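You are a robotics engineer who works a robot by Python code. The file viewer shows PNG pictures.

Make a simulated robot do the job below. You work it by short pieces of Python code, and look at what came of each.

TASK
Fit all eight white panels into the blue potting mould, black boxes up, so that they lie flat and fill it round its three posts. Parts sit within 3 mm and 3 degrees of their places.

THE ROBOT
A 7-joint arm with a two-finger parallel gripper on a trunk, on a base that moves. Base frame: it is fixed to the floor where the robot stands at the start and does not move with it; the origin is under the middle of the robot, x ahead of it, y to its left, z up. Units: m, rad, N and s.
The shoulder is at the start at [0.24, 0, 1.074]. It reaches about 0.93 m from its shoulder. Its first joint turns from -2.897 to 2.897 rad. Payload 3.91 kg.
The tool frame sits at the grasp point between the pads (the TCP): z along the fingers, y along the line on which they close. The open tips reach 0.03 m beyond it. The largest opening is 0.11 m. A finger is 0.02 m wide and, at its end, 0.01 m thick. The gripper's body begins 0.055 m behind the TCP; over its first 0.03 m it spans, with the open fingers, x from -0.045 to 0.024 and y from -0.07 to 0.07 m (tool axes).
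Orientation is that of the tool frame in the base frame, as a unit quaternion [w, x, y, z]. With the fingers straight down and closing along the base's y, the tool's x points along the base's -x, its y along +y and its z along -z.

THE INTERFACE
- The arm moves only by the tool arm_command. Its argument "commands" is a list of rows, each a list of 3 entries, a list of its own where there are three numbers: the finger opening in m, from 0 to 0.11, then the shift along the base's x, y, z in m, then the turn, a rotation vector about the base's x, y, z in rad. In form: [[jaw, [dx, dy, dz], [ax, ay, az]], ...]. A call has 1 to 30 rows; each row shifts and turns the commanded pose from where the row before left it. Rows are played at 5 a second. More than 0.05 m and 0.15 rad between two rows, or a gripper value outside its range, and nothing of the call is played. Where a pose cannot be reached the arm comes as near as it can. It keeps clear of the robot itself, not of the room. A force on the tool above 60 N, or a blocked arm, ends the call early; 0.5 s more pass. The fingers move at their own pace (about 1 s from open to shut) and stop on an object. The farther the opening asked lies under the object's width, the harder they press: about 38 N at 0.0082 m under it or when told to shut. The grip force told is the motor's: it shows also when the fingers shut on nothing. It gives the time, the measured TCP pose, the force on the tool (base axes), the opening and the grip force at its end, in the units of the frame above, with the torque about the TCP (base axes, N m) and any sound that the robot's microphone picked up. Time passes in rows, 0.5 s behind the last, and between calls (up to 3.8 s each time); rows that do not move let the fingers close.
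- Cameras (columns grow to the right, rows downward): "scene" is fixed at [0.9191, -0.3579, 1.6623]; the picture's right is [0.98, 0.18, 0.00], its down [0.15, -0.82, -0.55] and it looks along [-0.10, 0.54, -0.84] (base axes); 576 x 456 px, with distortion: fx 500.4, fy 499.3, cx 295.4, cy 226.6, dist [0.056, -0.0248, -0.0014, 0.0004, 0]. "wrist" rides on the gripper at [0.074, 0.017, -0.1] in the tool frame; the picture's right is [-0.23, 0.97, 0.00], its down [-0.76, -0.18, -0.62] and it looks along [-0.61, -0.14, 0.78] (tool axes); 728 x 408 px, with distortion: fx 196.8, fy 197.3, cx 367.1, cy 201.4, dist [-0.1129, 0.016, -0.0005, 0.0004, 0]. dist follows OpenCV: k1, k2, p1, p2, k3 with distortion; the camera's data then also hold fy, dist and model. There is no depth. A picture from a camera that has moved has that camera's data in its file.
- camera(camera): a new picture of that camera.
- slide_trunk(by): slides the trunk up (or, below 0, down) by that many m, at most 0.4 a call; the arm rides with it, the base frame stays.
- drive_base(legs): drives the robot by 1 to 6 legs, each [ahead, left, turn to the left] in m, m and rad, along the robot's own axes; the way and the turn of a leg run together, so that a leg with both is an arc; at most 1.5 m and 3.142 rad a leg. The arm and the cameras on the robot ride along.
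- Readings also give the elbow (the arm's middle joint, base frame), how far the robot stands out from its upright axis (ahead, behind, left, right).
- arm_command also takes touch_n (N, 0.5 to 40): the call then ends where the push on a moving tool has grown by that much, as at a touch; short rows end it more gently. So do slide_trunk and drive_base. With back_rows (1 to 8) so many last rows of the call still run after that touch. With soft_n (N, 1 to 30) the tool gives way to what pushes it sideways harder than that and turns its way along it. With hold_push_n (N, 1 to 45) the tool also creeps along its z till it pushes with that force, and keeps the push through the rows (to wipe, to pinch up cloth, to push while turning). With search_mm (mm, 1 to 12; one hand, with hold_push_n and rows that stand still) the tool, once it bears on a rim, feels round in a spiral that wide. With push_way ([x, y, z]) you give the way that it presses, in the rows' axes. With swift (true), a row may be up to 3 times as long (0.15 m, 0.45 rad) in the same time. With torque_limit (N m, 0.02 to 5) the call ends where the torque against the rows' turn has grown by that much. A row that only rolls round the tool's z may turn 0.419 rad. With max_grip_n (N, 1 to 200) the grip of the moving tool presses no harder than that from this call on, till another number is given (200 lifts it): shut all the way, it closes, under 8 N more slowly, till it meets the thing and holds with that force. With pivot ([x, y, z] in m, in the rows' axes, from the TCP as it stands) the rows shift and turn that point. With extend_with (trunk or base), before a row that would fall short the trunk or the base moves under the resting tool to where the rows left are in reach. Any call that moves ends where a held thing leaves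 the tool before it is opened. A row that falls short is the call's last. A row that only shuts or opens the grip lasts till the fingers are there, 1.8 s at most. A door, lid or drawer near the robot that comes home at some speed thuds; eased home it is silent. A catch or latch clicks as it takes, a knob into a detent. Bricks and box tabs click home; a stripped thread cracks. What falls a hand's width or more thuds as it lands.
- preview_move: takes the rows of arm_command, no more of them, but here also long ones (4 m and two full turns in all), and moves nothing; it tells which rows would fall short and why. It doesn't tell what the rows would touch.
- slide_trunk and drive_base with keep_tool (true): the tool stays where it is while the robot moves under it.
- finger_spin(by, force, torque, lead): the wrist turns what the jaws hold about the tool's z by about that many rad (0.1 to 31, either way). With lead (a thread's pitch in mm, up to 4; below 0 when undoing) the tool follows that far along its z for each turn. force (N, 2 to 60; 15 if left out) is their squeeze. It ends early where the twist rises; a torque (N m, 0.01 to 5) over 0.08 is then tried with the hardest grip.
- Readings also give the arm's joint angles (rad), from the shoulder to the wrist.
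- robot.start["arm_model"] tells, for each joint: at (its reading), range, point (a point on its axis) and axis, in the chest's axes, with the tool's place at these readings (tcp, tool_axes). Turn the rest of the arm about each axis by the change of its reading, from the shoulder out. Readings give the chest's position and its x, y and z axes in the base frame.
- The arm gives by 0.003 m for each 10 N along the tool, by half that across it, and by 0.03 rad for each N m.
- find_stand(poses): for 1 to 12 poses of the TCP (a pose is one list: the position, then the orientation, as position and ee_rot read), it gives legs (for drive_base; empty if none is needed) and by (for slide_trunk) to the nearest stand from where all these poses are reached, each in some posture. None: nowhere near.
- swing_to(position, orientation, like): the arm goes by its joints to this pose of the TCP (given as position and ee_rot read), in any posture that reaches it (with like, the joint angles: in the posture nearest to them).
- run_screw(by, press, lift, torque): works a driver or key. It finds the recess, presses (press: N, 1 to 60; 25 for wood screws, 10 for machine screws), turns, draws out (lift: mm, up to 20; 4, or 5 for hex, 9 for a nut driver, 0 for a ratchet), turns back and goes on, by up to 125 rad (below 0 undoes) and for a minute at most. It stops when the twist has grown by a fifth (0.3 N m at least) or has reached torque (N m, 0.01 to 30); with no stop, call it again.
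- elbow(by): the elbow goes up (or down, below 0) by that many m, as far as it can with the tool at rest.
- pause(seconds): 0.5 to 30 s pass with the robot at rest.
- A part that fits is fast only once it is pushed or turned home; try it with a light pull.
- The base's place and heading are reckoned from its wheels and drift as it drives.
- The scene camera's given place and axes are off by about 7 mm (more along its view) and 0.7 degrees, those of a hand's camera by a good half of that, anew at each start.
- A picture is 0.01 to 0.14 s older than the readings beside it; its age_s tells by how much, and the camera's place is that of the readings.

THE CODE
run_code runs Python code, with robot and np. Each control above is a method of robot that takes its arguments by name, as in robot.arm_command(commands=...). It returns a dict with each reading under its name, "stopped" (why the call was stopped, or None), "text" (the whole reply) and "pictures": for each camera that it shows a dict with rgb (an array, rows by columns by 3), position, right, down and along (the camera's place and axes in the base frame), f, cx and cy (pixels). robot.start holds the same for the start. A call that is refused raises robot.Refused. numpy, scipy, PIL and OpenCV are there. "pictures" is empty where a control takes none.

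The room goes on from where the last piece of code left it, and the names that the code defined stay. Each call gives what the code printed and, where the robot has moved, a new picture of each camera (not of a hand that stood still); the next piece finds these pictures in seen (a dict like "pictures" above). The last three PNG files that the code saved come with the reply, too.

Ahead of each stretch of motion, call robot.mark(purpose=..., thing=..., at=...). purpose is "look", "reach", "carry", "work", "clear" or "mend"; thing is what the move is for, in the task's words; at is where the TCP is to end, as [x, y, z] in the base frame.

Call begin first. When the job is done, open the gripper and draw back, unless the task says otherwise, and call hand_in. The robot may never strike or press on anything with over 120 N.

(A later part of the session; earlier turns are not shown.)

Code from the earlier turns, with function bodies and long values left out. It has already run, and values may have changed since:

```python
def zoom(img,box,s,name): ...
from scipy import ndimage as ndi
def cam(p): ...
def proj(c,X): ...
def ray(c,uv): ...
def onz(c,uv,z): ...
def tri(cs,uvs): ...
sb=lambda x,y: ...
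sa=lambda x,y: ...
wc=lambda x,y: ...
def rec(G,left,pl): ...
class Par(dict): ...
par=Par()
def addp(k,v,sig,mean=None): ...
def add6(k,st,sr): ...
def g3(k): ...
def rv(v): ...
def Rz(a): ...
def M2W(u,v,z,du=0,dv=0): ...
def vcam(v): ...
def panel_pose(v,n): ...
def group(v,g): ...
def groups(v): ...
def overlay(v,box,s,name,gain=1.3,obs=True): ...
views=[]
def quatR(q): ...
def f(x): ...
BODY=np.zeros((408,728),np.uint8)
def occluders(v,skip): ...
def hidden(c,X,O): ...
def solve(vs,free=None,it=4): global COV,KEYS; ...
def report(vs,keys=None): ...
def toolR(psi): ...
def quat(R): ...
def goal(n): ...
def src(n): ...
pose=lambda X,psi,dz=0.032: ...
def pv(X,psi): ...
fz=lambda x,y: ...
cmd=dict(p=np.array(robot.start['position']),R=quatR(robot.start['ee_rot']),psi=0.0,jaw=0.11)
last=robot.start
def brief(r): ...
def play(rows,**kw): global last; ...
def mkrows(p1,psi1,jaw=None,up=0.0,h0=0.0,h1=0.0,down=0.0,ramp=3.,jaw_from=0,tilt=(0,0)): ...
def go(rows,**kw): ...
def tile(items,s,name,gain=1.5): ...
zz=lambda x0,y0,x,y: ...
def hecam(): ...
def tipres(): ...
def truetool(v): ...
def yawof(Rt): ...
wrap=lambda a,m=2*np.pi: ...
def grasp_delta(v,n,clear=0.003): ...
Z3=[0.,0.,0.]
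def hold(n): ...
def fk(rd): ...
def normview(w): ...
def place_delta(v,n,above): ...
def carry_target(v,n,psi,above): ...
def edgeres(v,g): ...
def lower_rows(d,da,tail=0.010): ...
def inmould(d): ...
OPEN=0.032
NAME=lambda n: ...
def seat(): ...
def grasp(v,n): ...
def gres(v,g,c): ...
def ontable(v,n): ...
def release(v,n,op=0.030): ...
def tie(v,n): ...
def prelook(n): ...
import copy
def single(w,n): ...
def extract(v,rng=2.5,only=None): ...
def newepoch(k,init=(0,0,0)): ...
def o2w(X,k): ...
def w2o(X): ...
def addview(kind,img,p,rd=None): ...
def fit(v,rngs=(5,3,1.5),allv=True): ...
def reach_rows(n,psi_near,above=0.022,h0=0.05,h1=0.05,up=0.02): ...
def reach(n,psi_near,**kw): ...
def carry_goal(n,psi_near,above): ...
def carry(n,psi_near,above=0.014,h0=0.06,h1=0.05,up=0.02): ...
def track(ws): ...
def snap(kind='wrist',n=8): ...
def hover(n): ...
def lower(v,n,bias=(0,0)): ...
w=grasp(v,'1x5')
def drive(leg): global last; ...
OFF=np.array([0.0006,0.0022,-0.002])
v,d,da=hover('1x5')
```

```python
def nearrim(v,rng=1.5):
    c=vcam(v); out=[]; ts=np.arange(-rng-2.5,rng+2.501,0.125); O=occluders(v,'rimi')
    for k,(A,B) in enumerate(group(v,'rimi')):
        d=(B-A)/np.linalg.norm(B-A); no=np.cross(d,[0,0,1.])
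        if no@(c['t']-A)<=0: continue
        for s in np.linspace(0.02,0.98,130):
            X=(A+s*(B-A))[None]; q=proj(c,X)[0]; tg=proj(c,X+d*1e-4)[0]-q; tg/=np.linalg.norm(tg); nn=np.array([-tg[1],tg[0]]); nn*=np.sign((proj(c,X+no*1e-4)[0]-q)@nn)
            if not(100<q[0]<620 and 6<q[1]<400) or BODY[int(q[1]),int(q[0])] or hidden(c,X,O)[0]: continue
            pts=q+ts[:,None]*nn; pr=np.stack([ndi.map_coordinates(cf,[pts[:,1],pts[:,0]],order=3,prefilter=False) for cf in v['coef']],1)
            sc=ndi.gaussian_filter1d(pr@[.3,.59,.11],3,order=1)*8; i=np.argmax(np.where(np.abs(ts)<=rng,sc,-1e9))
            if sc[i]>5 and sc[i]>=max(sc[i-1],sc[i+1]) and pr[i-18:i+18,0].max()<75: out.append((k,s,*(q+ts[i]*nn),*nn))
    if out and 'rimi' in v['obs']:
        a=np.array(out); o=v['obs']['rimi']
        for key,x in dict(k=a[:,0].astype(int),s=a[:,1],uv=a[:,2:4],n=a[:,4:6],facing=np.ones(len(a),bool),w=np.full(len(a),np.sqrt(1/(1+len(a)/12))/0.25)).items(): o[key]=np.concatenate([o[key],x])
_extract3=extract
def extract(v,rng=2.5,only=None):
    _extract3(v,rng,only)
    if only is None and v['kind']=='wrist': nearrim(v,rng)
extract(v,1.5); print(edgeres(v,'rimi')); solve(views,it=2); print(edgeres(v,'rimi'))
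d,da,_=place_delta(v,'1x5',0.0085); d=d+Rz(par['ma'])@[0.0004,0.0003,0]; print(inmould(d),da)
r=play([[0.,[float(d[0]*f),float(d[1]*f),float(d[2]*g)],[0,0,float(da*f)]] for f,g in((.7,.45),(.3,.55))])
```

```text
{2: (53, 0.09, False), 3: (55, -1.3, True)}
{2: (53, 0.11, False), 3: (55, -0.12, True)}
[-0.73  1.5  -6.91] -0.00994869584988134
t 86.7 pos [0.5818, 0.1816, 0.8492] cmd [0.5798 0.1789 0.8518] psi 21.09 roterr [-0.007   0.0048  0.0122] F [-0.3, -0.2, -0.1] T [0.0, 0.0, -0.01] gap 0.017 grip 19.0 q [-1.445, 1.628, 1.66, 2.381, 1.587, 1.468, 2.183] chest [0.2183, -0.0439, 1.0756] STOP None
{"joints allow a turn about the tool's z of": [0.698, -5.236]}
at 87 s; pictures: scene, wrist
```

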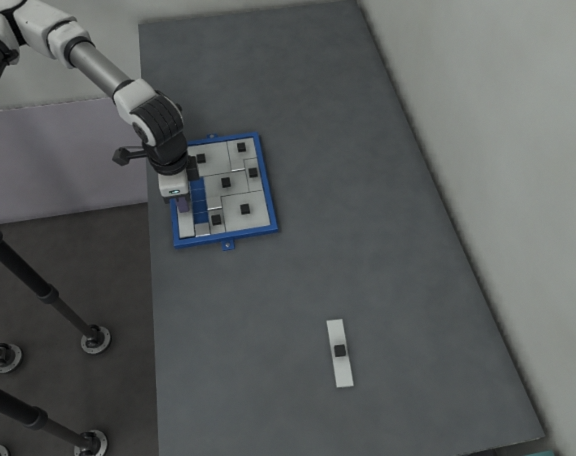

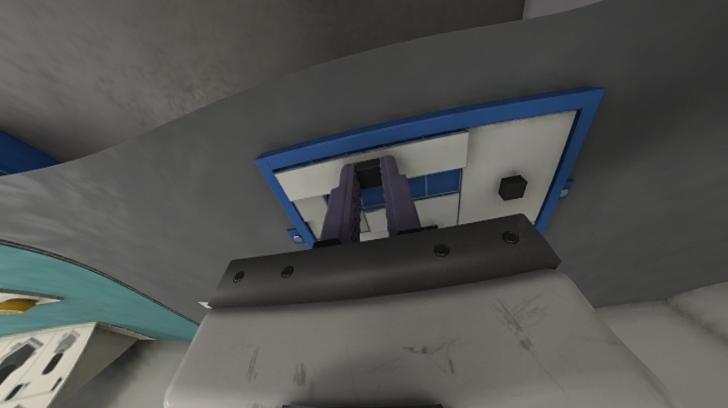

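```python
v,d,da=hover('1x5'); print(edgeres(v,'p:1x5'),edgeres(v,'rimi'))
```

```text
v35 wrist {'posts': (11, 0.08), 'rimo': (102, 0.11), 'rimi': (138, 0.18), 'p:3x4': (95, 0.44), 'p:2x3': (20, 0.27), 'p:1x5': (143, 0.23), 'p:1x4': (8, 0.13)}
pitch 30.09±0.02; gap 2.34±0.05; th 3.32±0.06; wi -0.07±0.03; 1x5@hx -0.26±0.19; 1x5@hy -0.32±0.11; 1x5@hz 32.26±0.56; 1x5@ha -4.27±1.13; 1x5@hrx 2.20±1.48; 1x5@hry -4.35±1.99; v35t0 2.42±0.23; v35r0 0.10±1.11; v35t1 -1.89±0.24; v35r1 0.81±1.08; v35t2 0.33±0.16; v35r2 -6.19±0.96; v35tf 0.15±0.16
delta [-1.19 -0.72 -7.4 ] -0.00028237929303598364 [0.0005 0.0063 1.    ]
v34 tip-cmd [ 2.    2.24 -0.36] rot [-6.1  5.7 11.4]
v35 tip-cmd [ 2.32  2.97 -1.17] rot [-5.8  5.4 13. ]
3x4 off [ 1.3  -0.67] deg -0.01
3x3 off [-0.23 -0.01] deg -0.09
2x3 off [ 0.24 -0.25] deg -0.16
2x2 off [ 0.43 -0.4 ] deg 0.06
1x3 off [-0.28 -0.12] deg -0.48
1x2 off [ 0.05 -0.24] deg -0.12
{0: (15, -0.01, False), 1: (28, 0.1, False), 2: (17, 0.19, False), 3: (83, -0.03, True)} {2: (55, 0.1, False), 3: (83, -0.03, True)}
at 87 s; pictures: a.png
```

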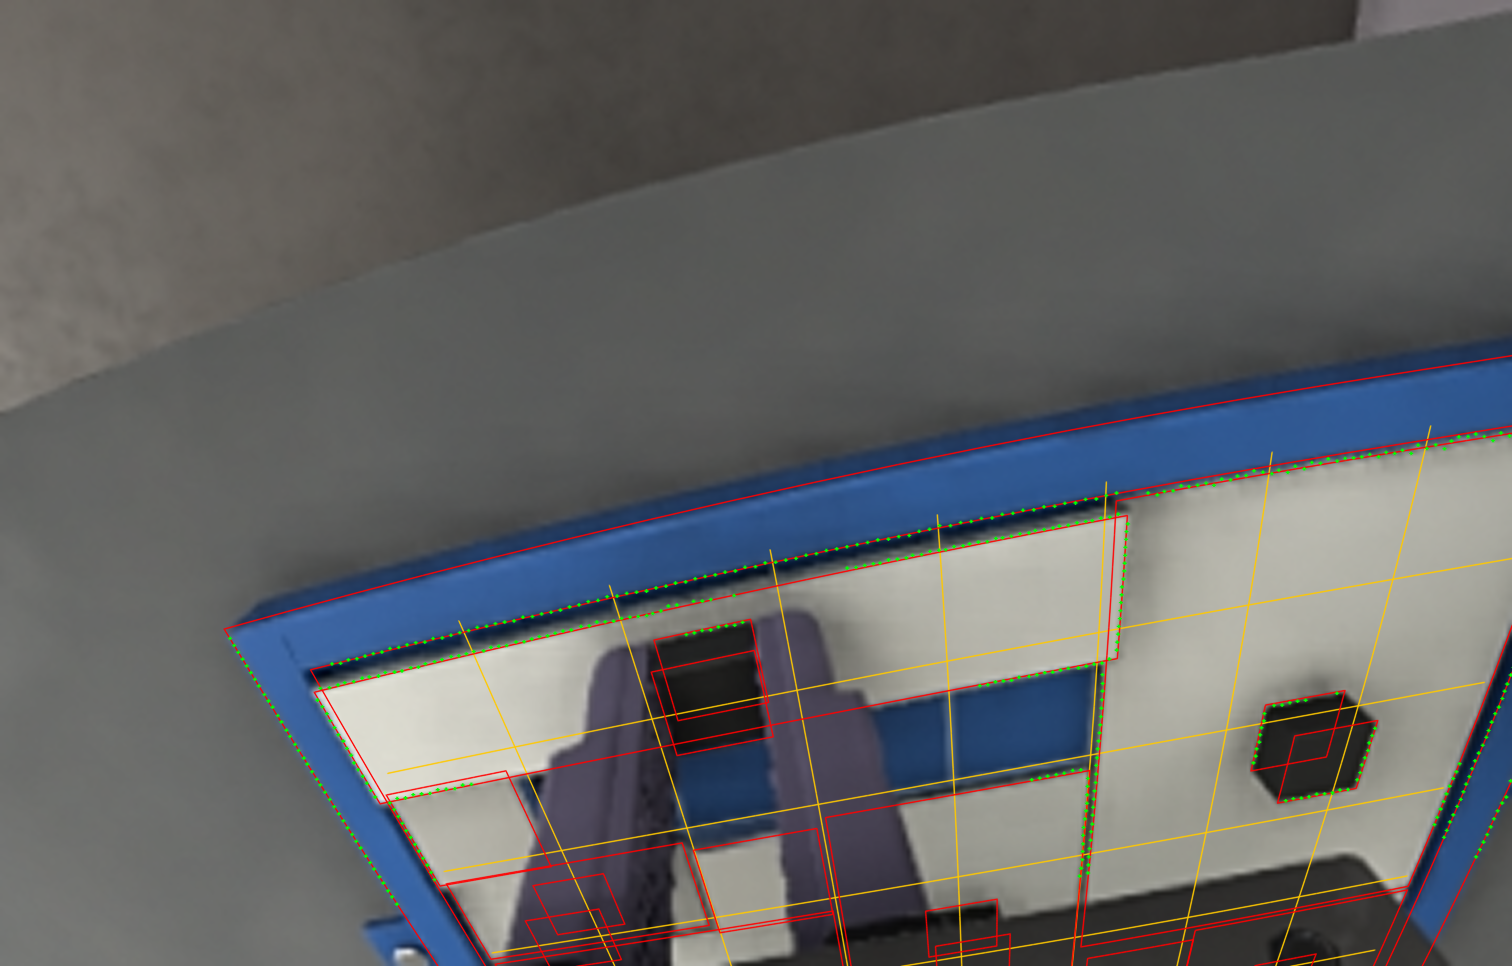

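```python
q=views[22]; so=copy.deepcopy(q['obs']); extract(q,2.0); print(edgeres(q,'rimi'),edgeres(q,'rimo')); q['obs']=so
for i in(5,6,11,12,15,19,25,29): print(i,edgeres(views[i],'rimi'),edgeres(views[i],'rimo'))
print({k:round(par[k]*1000,2) for k in('wi','wo','hrim','hpost','pgap','bs','bh')})
overlay(v,(350,150,470,225),12,'a.png',gain=1.2,obs=False); tile([(v['img'],(350,150,470,225))],12,'b.png',1.2); tile([(q['img'],(360,30,470,95))],12,'c.png',1.5)
```

```text
{0: (1, 0.3, False), 1: (51, -0.81, True), 2: (30, -0.26, False)} {0: (6, 0.15, False), 1: (148, -0.1, False), 2: (40, -0.07, False)}
5 {0: (1, 0.39, False), 1: (112, -0.17, False), 3: (106, 0.02, False)} {1: (119, 0.04, False), 3: (106, 0.05, False)}
6 {1: (120, -0.09, False), 3: (106, 0.09, False)} {1: (122, 0.07, False), 3: (99, 0.13, False)}
11 {0: (24, 0.03, False), 1: (10, 0.05, False), 2: (52, -0.02, False), 3: (126, 0.03, False)} {0: (61, -0.08, False), 1: (9, -0.03, False), 2: (47, -0.39, False), 3: (93, 0.11, False)}
12 {0: (28, 0.02, False), 1: (13, 0.17, False), 2: (41, 0.01, False), 3: (133, 0.04, False)} {0: (66, -0.08, False), 1: (14, -0.15, False), 2: (36, -0.49, False), 3: (85, 0.15, False)}
15 {0: (71, 0.29, False), 1: (69, 0.13, False), 2: (74, -0.21, False)} {0: (75, 0.09, False), 1: (76, 0.19, False), 2: (63, 0.04, False)}
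19 {0: (12, 0.03, False), 1: (40, 0.07, False), 2: (35, -0.07, False)} {0: (86, -0.13, False), 1: (76, 0.12, False), 2: (32, -0.41, False)}
25 {0: (19, -0.89, False), 1: (4, 0.02, False), 2: (58, -0.36, False)} {0: (51, -0.3, False), 1: (61, 0.16, False), 2: (56, -0.24, False)}
29 {1: (63, -0.0, False), 2: (12, 0.01, False), 3: (42, -0.03, False)} {1: (103, -0.09, False), 2: (33, 0.0, False), 3: (98, 0.07, False)}
{'wi': np.float64(-0.07), 'wo': np.float64(12.13), 'hrim': np.float64(5.81), 'hpost': np.float64(6.48), 'pgap': np.float64(2.46), 'bs': np.float64(17.51), 'bh': np.float64(11.37)}
at 87 s; pictures: a.png, b.png, c.png
```

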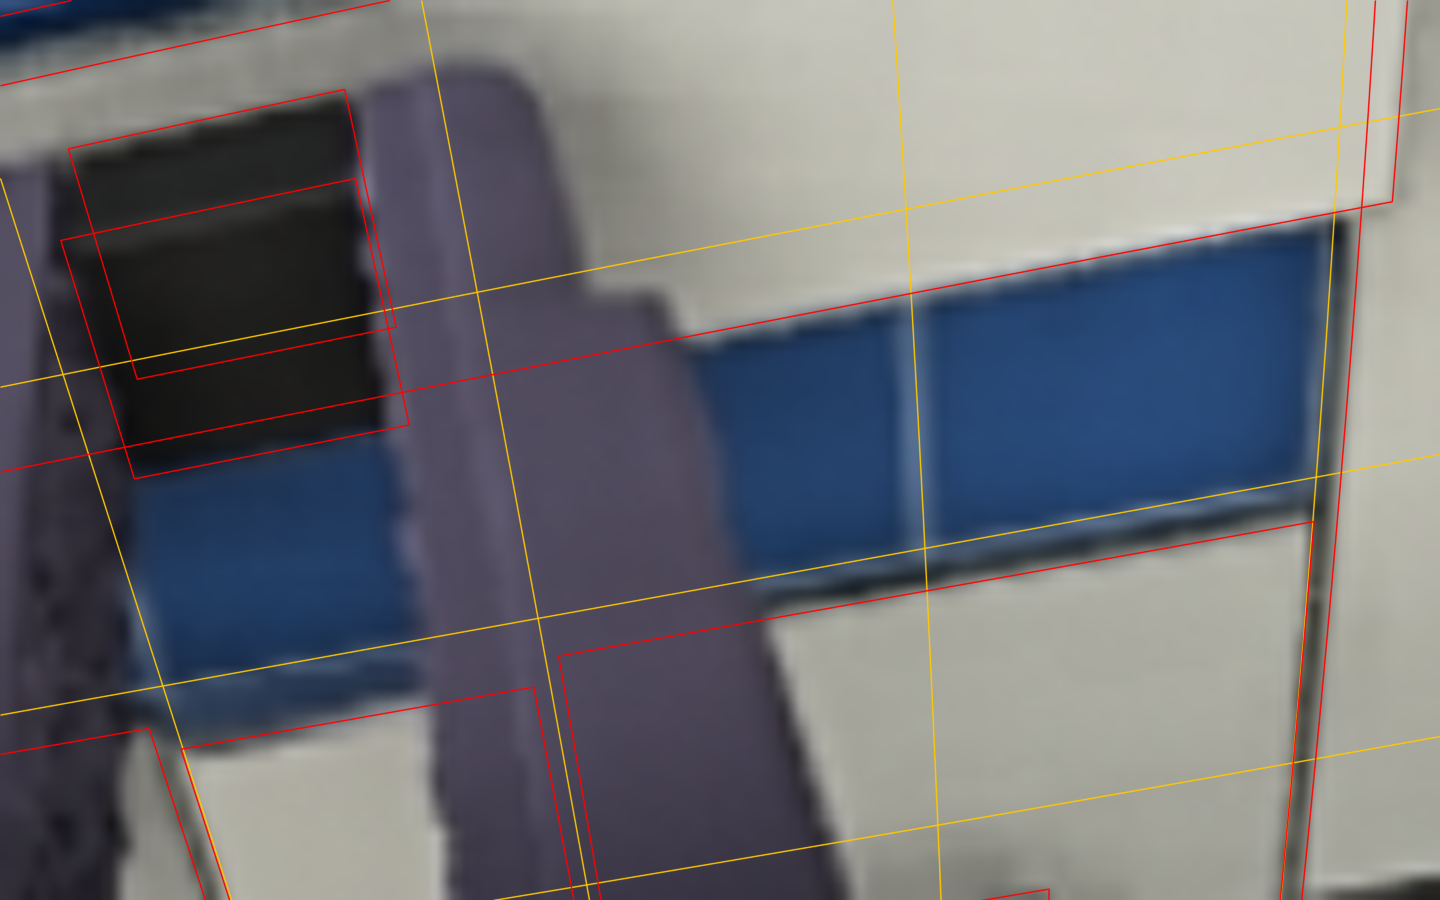

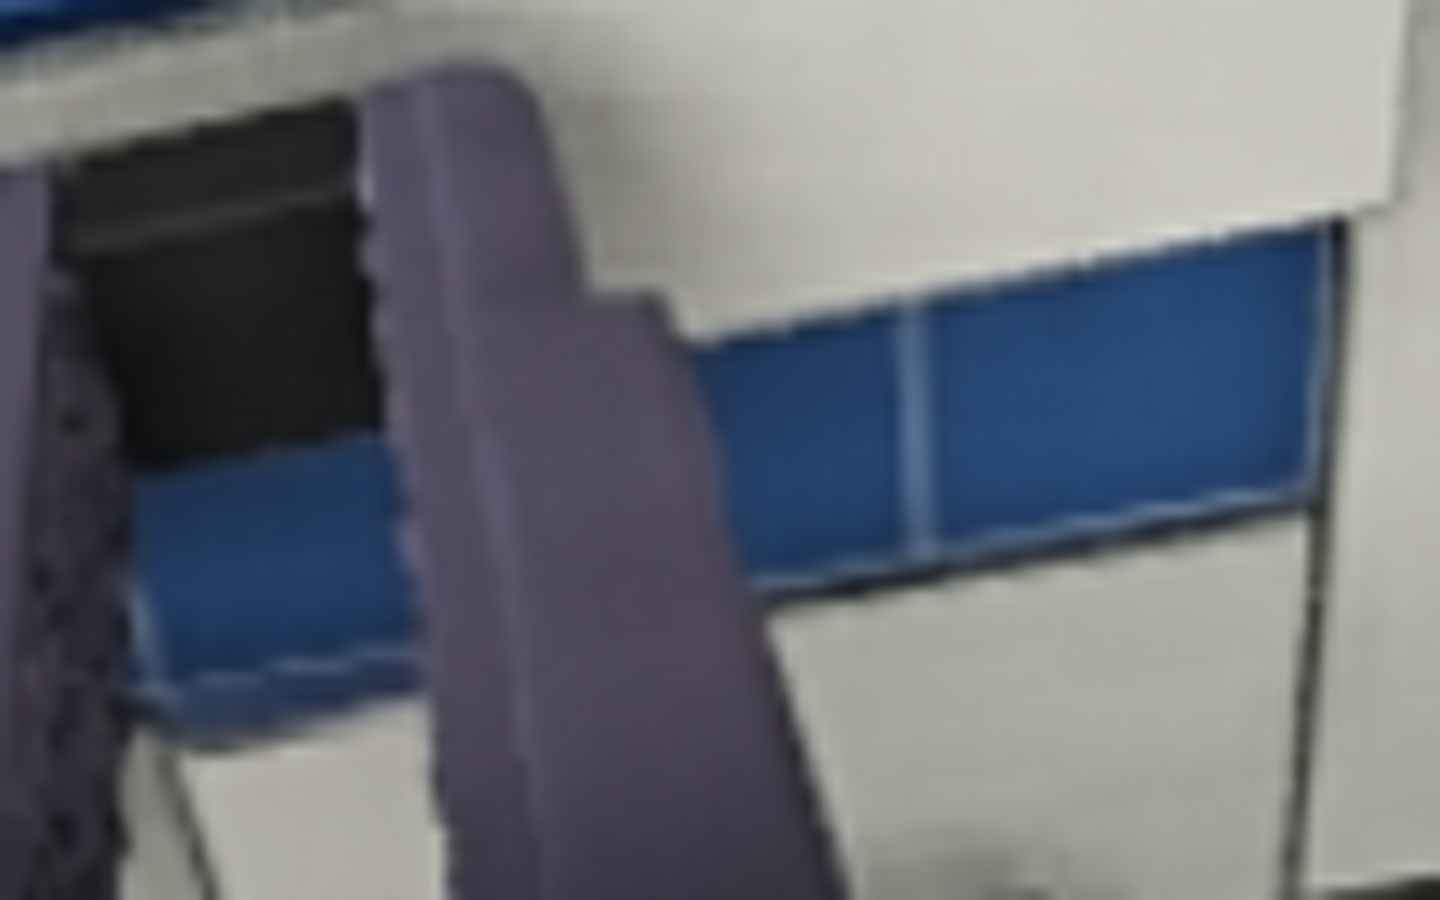

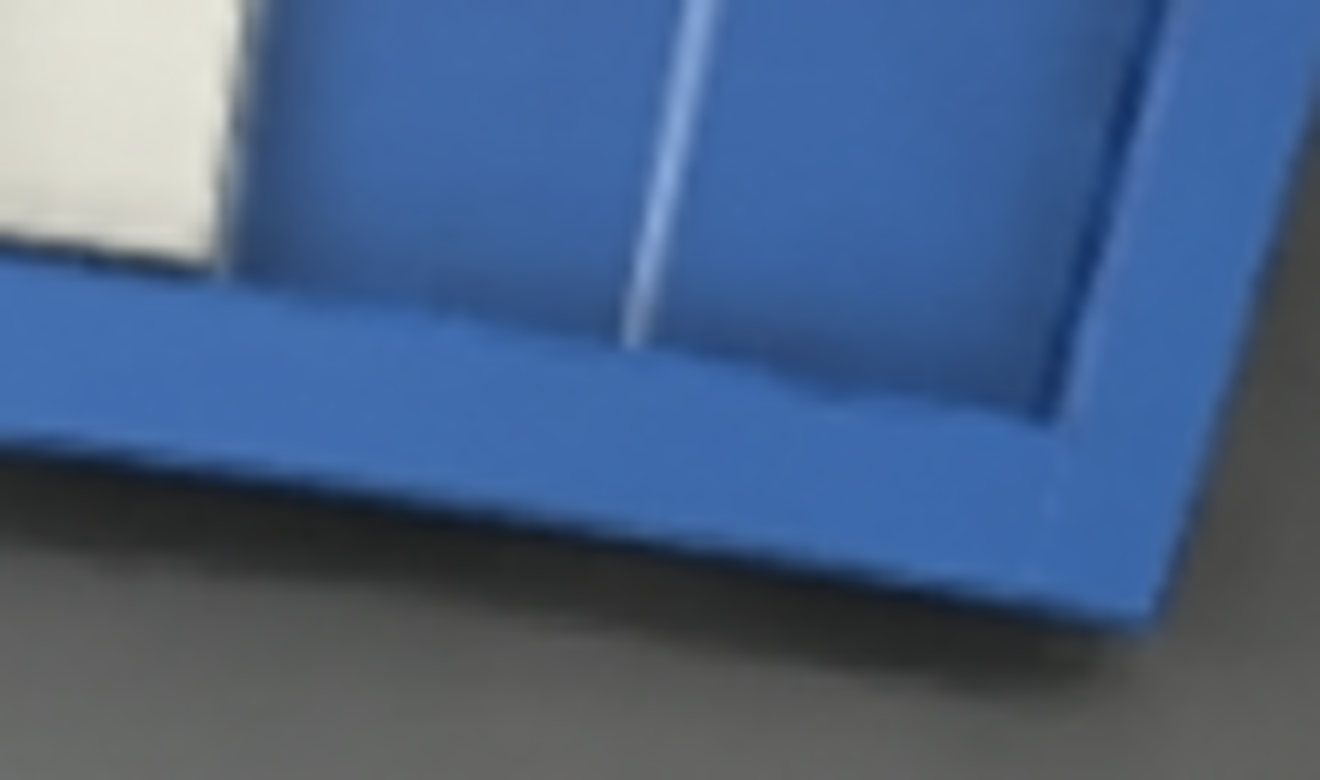

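```python
addp('nrb',0.8,0.5); _gres=gres
def gres(v,g,c):
    r=_gres(v,g,c)
    return r+v['obs'][g]['facing']*par['nrb'] if g=='rimi' else r
def gridu2(v):
    # the u=2 grid line, picked beside post (2,2) and the 2x3 panel
    c=vcam(v); A,B=group(v,'grid')[1]; out=[]; ts=np.arange(-3,3.01,0.125)
    for s in np.linspace(1.1/8,4.9/8,70):
        X=(A+s*(B-A))[None]; q=proj(c,X)[0]; tg=proj(c,X+(B-A)*1e-3)[0]-q; tg/=np.linalg.norm(tg); nn=np.array([-tg[1],tg[0]]); pts=q+ts[:,None]*nn
        pr=np.stack([ndi.map_coordinates(cf,[pts[:,1],pts[:,0]],order=3,prefilter=False) for cf in v['coef']],1); l=pr@[.3,.59,.11]
        i=np.argmax(np.where(np.abs(ts)<=1.4,l,-1))
        if abs(ts[i])<1.3 and pr[i,2]>1.3*pr[i,0] and pr[i,1]>pr[i,0]*1.1 and l[i]-max(l[i-11],l[i+11])>6: out.append((1,s,*(q+ts[i]*nn),*nn))
    if len(out)>3:
        a=np.array(out); new=dict(k=a[:,0].astype(int),s=a[:,1],uv=a[:,2:4],n=a[:,4:6],facing=np.zeros(len(a),bool),w=np.full(len(a),np.sqrt(1/(1+len(a)/12))/0.25))
        o=v['obs'].get('grid'); v['obs']['grid']=new if o is None else {k:np.concatenate([o[k],new[k]]) for k in new}
for it in range(2):
    solve(views,it=3)
    for q in views[-2:]: extract(q,1.5); gridu2(q)
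solve(views,it=2); print(par['nrb'],edgeres(v,'grid')); seat()
d,da,_=place_delta(v,'1x5',0.0002); print(inmould(d),da); d=d+Rz(par['ma'])@[0.0001,0.0002,0]
assert np.hypot(d[0],d[1])<0.0012
r=play([[0.,[float(d[0]),float(d[1]),0.],[0,0,float(da)]]]+[[0.,[0,0,float(d[2]*g)],Z3] for g in(.15,.25,.25,.22,.13)]+[[0.,Z3,Z3]]*2,touch_n=6)
```

```text
0.9385606316586113 {1: (38, 0.02, False)}
3x4 off [ 0.78 -0.65] deg -0.02
3x3 off [-0.23 -0.02] deg -0.09
2x3 off [ 0.24 -0.25] deg -0.16
2x2 off [ 0.43 -0.38] deg 0.06
1x3 off [-0.28 -0.12] deg -0.47
1x2 off [ 0.04 -0.25] deg -0.12
[-0.53 -0.72 -7.19] 6.33541338310728e-05
t 88.5 pos [0.5811, 0.181, 0.8461] cmd [0.5796 0.1782 0.8446] psi 21.09 roterr [0.0052 0.005  0.0101] F [0.7, -0.7, 3.3] T [0.14, 0.06, 0.02] gap 0.017 grip 18.7 q [-1.438, 1.627, 1.677, 2.384, 1.611, 1.464, 2.171] chest [0.2178, -0.0438, 1.0751] STOP None
{'mean force': [0.2, -0.14, 3.86], "joints allow a turn about the tool's z of": [0.698, -5.236]}
at 89 s; pictures: scene, wrist
```

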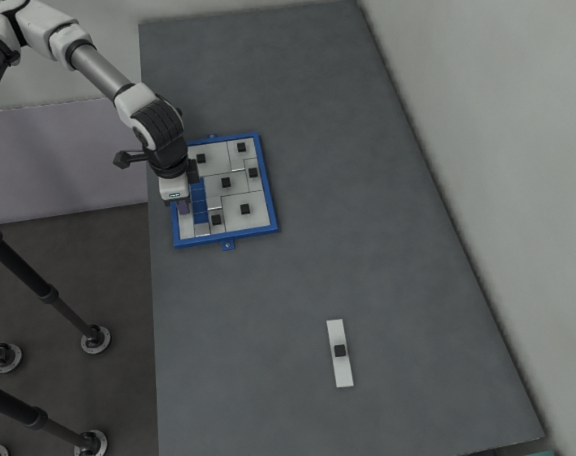

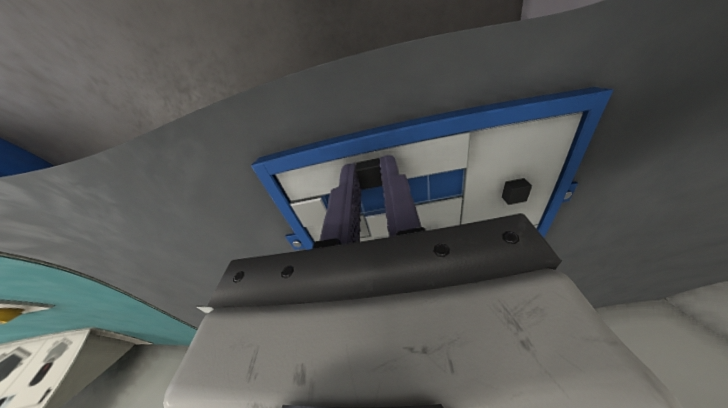

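```python
_extract4=extract
def extract(v,rng=2.5,only=None):
    _extract4(v,rng,only)
    if only is None and v['kind']=='wrist' and v['state']['1x4']=='0': gridu2(v)
v,d,da=hover('1x5'); print(edgeres(v,'p:1x5')); tile([(v['img'],(255,150,315,215)),(v['img'],(435,115,495,180))],12,'b.png',1.2)
```

```text
v36 wrist {'posts': (11, 0.11), 'rimo': (97, 0.13), 'rimi': (64, 0.17), 'p:3x4': (86, 0.49), 'p:2x3': (18, 0.62), 'p:1x5': (121, 0.31), 'p:1x4': (6, 0.08), 'grid': (38, 0.21)}
pitch 30.09±0.02; gap 2.35±0.05; th 3.31±0.06; wi -0.09±0.03; 1x5@hx -0.22±0.19; 1x5@hy -0.26±0.11; 1x5@hz 32.09±0.56; 1x5@ha -4.07±1.11; 1x5@hrx 0.97±1.47; 1x5@hry -4.15±1.98; v36t0 2.04±0.25; v36r0 -0.10±1.13; v36t1 -1.83±0.24; v36r1 0.13±1.11; v36t2 -0.27±0.15; v36r2 -5.56±1.03; v36tf 0.08±0.17
delta [ 0.11 -0.12 -1.12] 0.0012208071441974777 [ 0.0015 -0.0054  1.    ]
v35 tip-cmd [ 2.18  2.91 -1.16] rot [-5.5  5.  12.8]
v36 tip-cmd [ 2.11  2.72 -0.45] rot [ 4.8  5.7 11.1]
3x4 off [ 0.75 -0.65] deg -0.04
3x3 off [-0.23 -0.02] deg -0.09
2x3 off [ 0.24 -0.25] deg -0.16
2x2 off [ 0.43 -0.38] deg 0.06
1x3 off [-0.28 -0.12] deg -0.47
1x2 off [ 0.05 -0.25] deg -0.12
{1: (28, -0.2, False), 2: (17, -0.38, False), 3: (76, -0.03, True)}
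at 89 s; pictures: a.png, b.png
```

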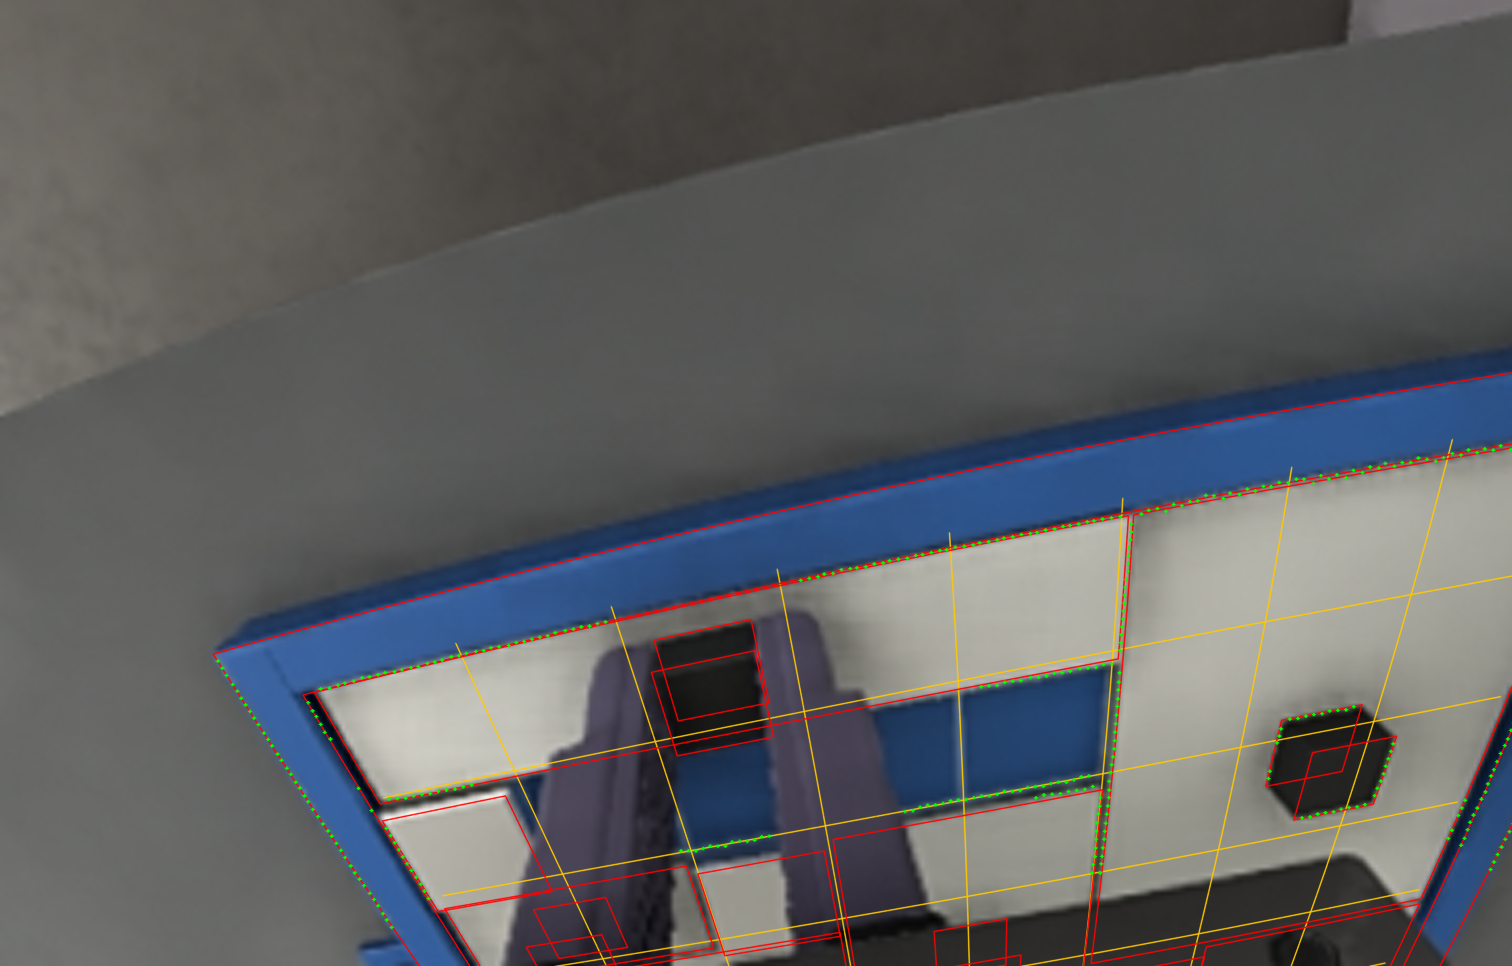

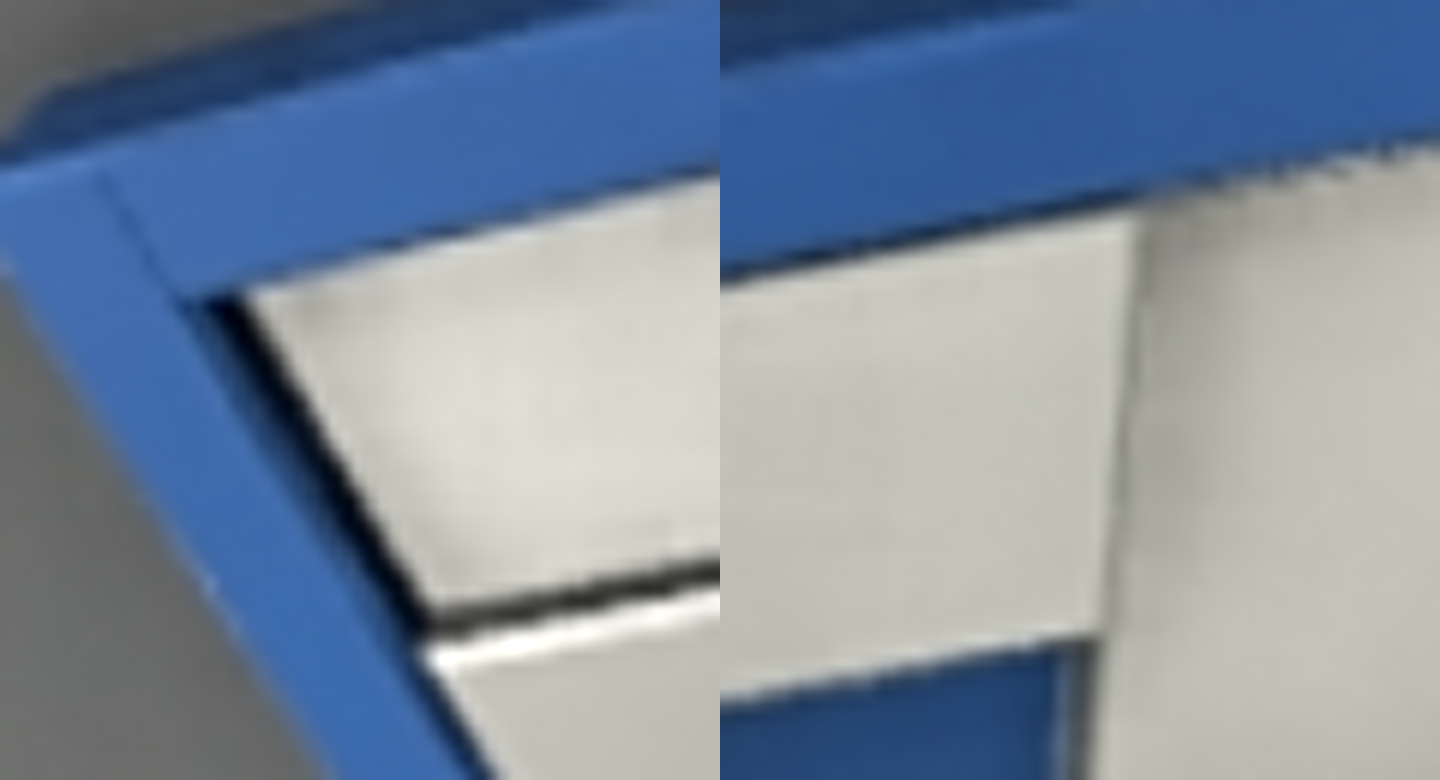

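```python
robot.mark(purpose='mend',thing=NAME('1x5')+', one end resting on its neighbour',at=list(map(float,w2o(goal('1x5')[0])+[0,0,0.032])))
ev=Rz(par['ma'])@[0,1,0]; row=lambda s,z:[0.,[float(ev[0]*s),float(ev[1]*s),z],Z3]
views[-1]['skip']={'p:1x5','bb:1x5','bt:1x5'}; extract(views[-1],1.5)
r=play([row(-0.0003,0.0013),row(-0.00045,0),row(0,-0.0004),row(0,-0.0009),row(0,0),row(0,0)],touch_n=6)
```

```text
t 89.9 pos [0.5817, 0.1797, 0.8428] cmd [0.5799 0.1775 0.8446] psi 21.09 roterr [-0.002  -0.0004  0.0121] F [0.7, 0.3, 1.6] T [-0.1, -0.08, -0.03] gap 0.017 grip 18.9 q [-1.44, 1.623, 1.679, 2.384, 1.609, 1.459, 2.175] chest [0.2179, -0.0437, 1.0751] STOP None
{'mean force': [0.11, 0.65, 1.16], "joints allow a turn about the tool's z of": [0.698, -5.236]}
at 90 s; pictures: scene, wrist
```

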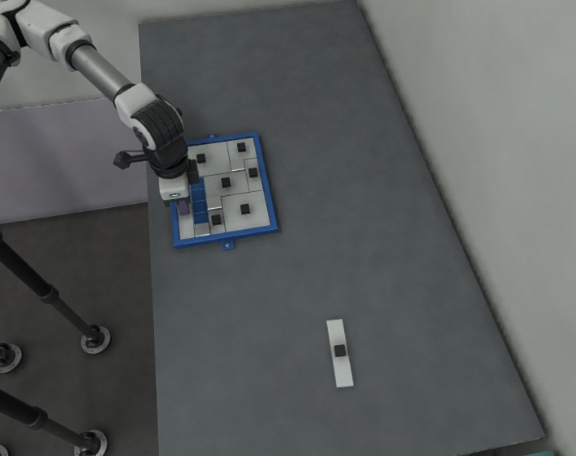

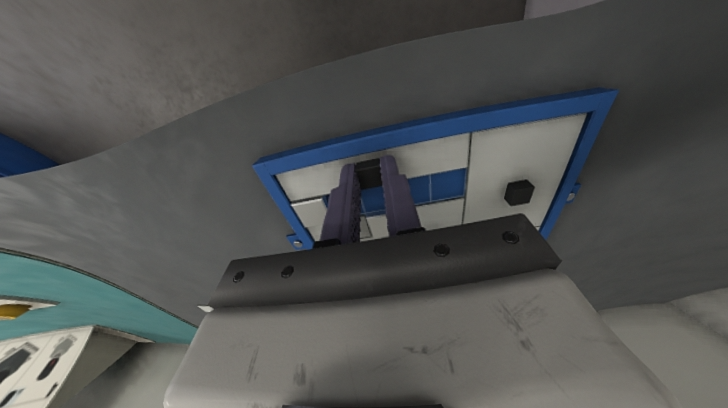

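```python
v,d,da=hover('1x5'); print(edgeres(v,'p:1x5')); tile([(v['img'],(255,150,315,215)),(v['img'],(435,115,495,180))],12,'b.png',1.2)
```

```text
v37 wrist {'posts': (11, 0.08), 'rimo': (98, 0.17), 'rimi': (57, 0.18), 'p:3x4': (108, 0.59), 'p:2x3': (19, 0.82), 'p:1x5': (55, 0.74), 'p:1x4': (5, 0.07), 'grid': (40, 0.21)}
pitch 30.09±0.02; gap 2.35±0.05; th 3.31±0.06; wi -0.09±0.03; 1x5@hx -0.28±0.19; 1x5@hy -0.27±0.11; 1x5@hz 32.24±0.56; 1x5@ha -3.94±1.13; 1x5@hrx 1.56±1.48; 1x5@hry -4.14±1.98; v37t0 1.44±0.25; v37r0 -0.42±1.15; v37t1 -1.93±0.25; v37r1 0.84±1.12; v37t2 -0.35±0.15; v37r2 -5.77±1.11; v37tf -0.17±0.32
delta [0.14 1.04 0.2 ] -0.0002083938781441974 [-0.0017  0.0025  1.    ]
v36 tip-cmd [ 2.2   2.71 -0.43] rot [ 4.7  5.6 11.1]
v37 tip-cmd [ 2.27  2.31 -1.6 ] rot [-2.5  2.7 12.3]
3x4 off [ 0.72 -0.64] deg -0.05
3x3 off [-0.23 -0.02] deg -0.09
2x3 off [ 0.24 -0.25] deg -0.15
2x2 off [ 0.43 -0.38] deg 0.06
1x3 off [-0.28 -0.12] deg -0.47
1x2 off [ 0.05 -0.25] deg -0.12
{0: (14, 0.27, False), 1: (24, -0.32, False), 2: (17, -1.21, False)}
at 90 s; pictures: a.png, b.png
```

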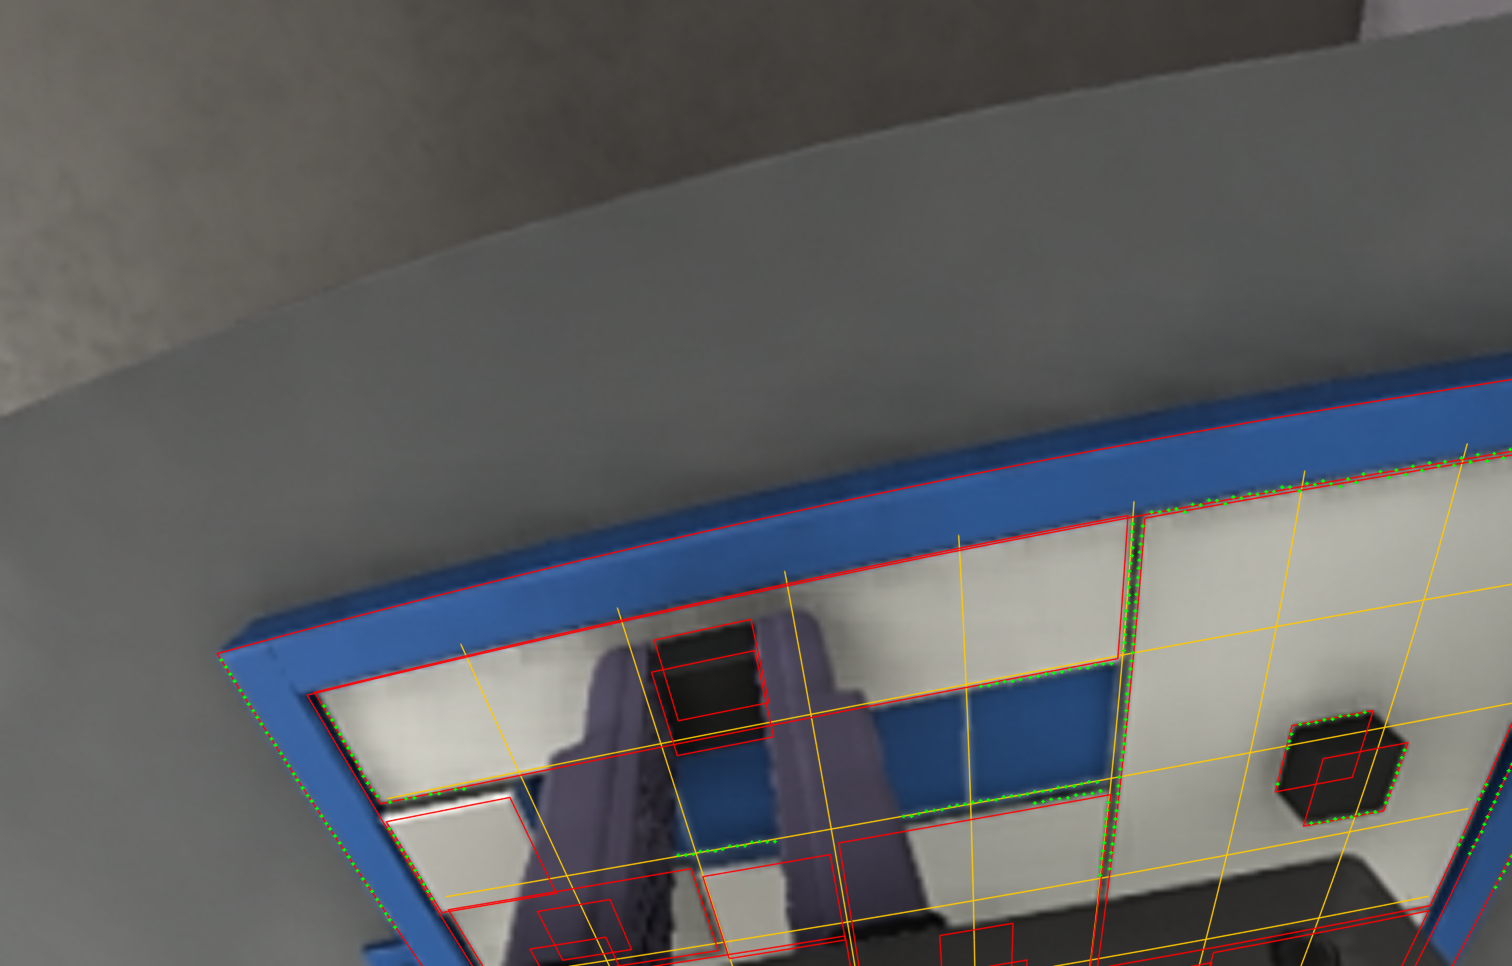

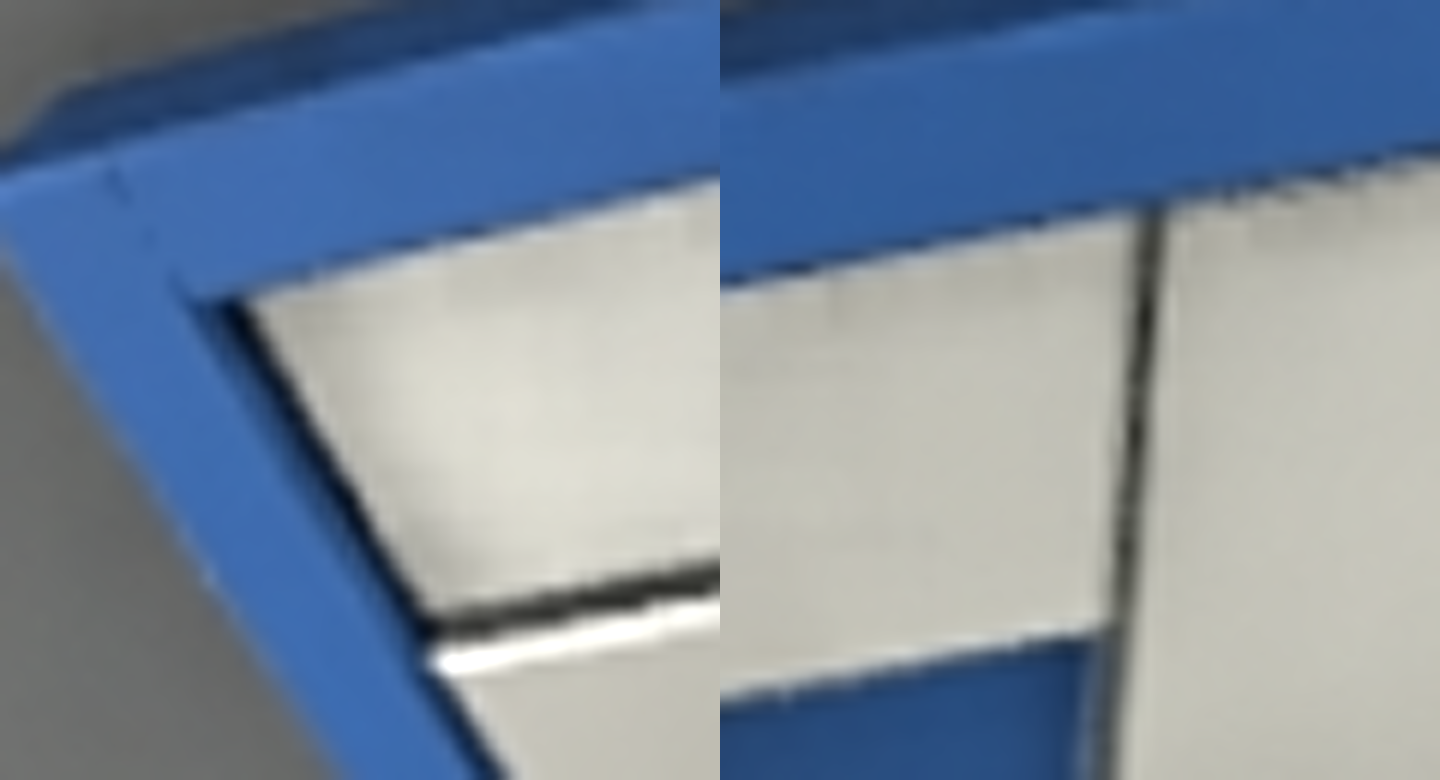

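```python
for q in views[-4:]:
    q['skip']={'p:1x5','bb:1x5','bt:1x5'}; extract(q,1.5)
release(v,'1x5',OPEN); OFF=np.array([0.002,0.002,-0.0015]); r=reach('1x4',np.radians(16),h0=0.05,h1=0.04)
```

```text
t 90.7 pos [0.582, 0.1804, 0.8413] cmd [0.5799 0.1775 0.8446] psi 21.09 roterr [-0.0039 -0.0007  0.0121] F [0.5, -0.1, 0.1] T [0.04, 0.05, -0.01] gap 0.0324 grip 0.0 q [-1.44, 1.621, 1.682, 2.384, 1.611, 1.457, 2.176] chest [0.2179, -0.0437, 1.0751] STOP None
{'mean force': [0.41, 0.32, 1.21], "joints allow a turn about the tool's z of": [0.698, -5.236]}
t 93.8 pos [0.9329, -0.0549, 0.8562] cmd [ 0.9308 -0.0589  0.8588] psi 16.76 roterr [-0.0009  0.0059  0.0105] F [-0.4, -0.4, 0.3] T [0.03, -0.02, -0.04] gap 0.0324 grip 0.0 q [-0.194, 1.611, 1.662, 1.253, 1.499, 1.501, 2.138] chest [0.2179, -0.0437, 1.0751] STOP None
{"joints allow a turn about the tool's z of": [0.873, -5.061]}
at 94 s; pictures: scene, wrist
```

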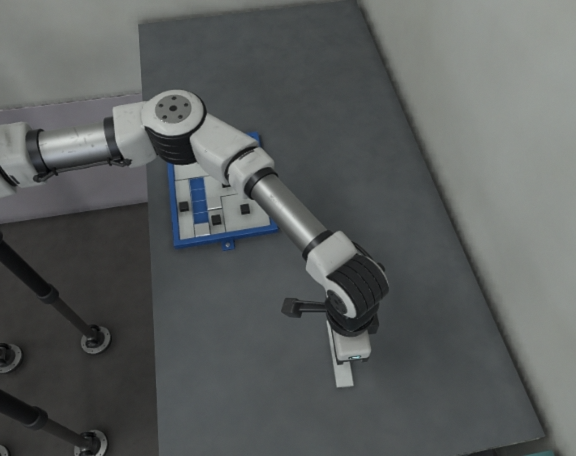

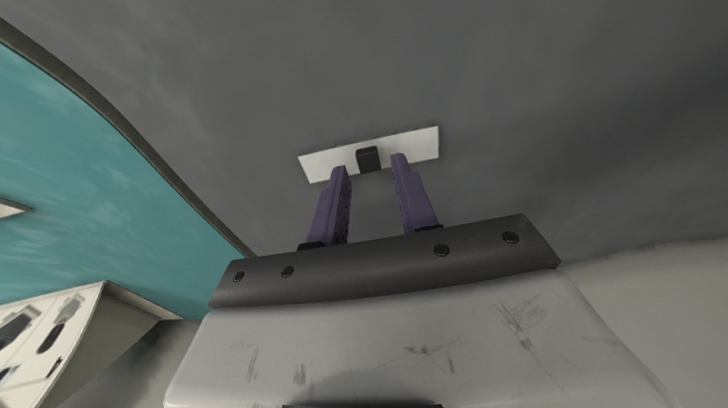

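```python
def extract(v,rng=2.5,only=None):
    _extract4(v,rng,only)
    if only is None and v['kind']=='wrist' and v['state']['1x5']!='0' and v['tcp'][0]<0.7 and v['state']['1x4']!='m': gridu2(v)
v=prelook('1x4'); print({k:round(par[k]*1000,2) for k in par if k.endswith('@hy') or k.endswith('@ha')})
```

```text
v38 wrist {'p:1x4': (119, 0.13)}
Ht2 0.63±0.48; pitch 30.09±0.02; zp 802.86±0.57; B1x 2.64±0.30; B1y -1.71±0.30; B1a -4.90±0.74; B2x 2.24±0.39; B2y -2.82±0.37; B2a -6.19±1.01; v38t0 0.56±0.30; v38r0 0.24±1.70; v38t1 -4.89±0.29; v38r1 -0.27±1.93; v38t2 -0.53±0.17; v38r2 -6.66±1.51; v38tf 0.14±0.24
(array([-0.0005, -0.0011, -0.0209]), np.float64(-0.009655781196207025))
v38 tip-cmd [ 2.47  3.44 -2.6 ] rot [-0.3  5.8 10.3]
3x4 off [ 0.71 -0.64] deg -0.03
3x3 off [-0.23 -0.02] deg -0.09
2x3 off [ 0.24 -0.24] deg -0.15
1x5 off [-0.42 -0.78] deg 0.08
2x2 off [ 0.43 -0.38] deg 0.07
1x3 off [-0.28 -0.12] deg -0.47
1x2 off [ 0.05 -0.24] deg -0.11
{'2x3@hy': np.float64(0.13), '2x3@ha': np.float64(1.23), '1x2@hy': np.float64(-0.08), '1x2@ha': np.float64(-0.01), '1x3@hy': np.float64(0.01), '1x3@ha': np.float64(2.74), '3x3@hy': np.float64(-0.06), '3x3@ha': np.float64(-0.65), '2x2@hy': np.float64(-0.04), '2x2@ha': np.float64(-0.6), '3x4@hy': np.float64(0.21), '3x4@ha': np.float64(0.52), '1x5@hy': np.float64(-0.04), '1x5@ha': np.float64(-2.45)}
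at 94 s; pictures: a.png
```

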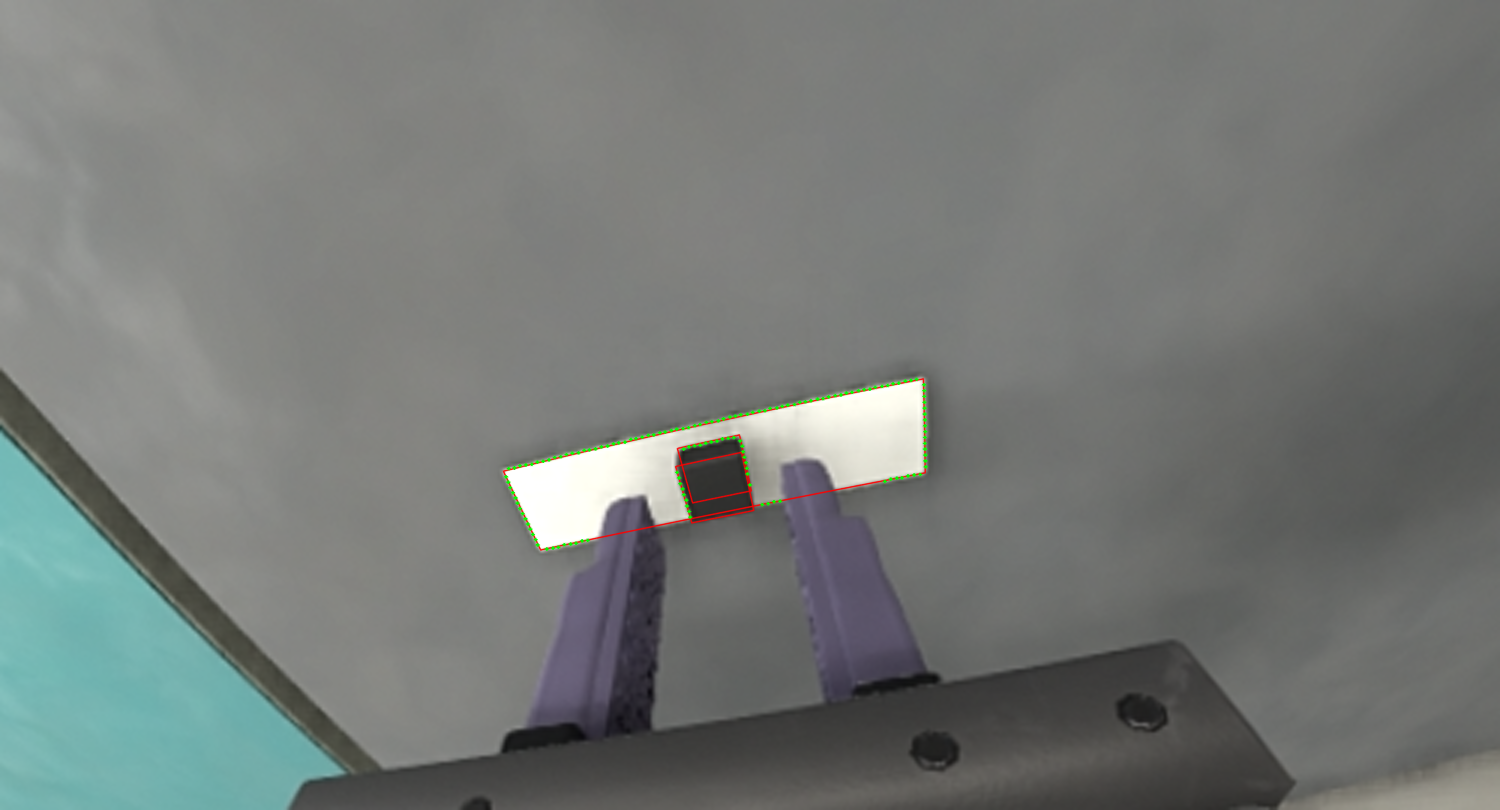

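```python
cmd['psi']+=0.0105; w=grasp(v,'1x4'); overlay(w,(260,110,490,220),6,'b.png',gain=1.1); OFF=np.array([0.0024,0.003,-0.0012]); r=carry('1x4',par['ma'],above=0.011,h0=0.06,h1=0.05)
```

```text
t 96.3 pos [0.9318, -0.0571, 0.8358] cmd [ 0.9303 -0.06    0.838 ] psi 16.81 roterr [-0.0009  0.0059 -0.0003] F [0.7, 0.2, -0.4] T [-0.03, 0.0, 0.01] gap 0.017 grip 18.4 q [-0.19, 1.583, 1.681, 1.253, 1.518, 1.473, 2.145] chest [0.2179, -0.0437, 1.0751] STOP None
{'mean force': [0.09, -0.05, 0.33], "joints allow a turn about the tool's z of": [0.698, -5.061]}
v39 wrist {'p:1x4': (122, 0.17)}
1x4@hx -0.19±0.20; 1x4@hy -0.09±0.11; 1x4@hz 33.15±0.56; 1x4@ha -0.00±1.37; 1x4@hrx 2.30±1.77; 1x4@hry -6.00±2.16
t 99.6 pos [0.6046, 0.2049, 0.8554] cmd [0.602  0.2029 0.8563] psi 21.58 roterr [ 0.002   0.0004 -0.0046] F [-0.3, -0.4, 0.2] T [0.02, 0.01, -0.01] gap 0.017 grip 18.7 q [-1.417, 1.618, 1.644, 2.288, 1.587, 1.485, 2.255] chest [0.2186, -0.0436, 1.0779] STOP None
{"joints allow a turn about the tool's z of": [0.698, -5.236]}
at 100 s; pictures: scene, wrist, b.png
```

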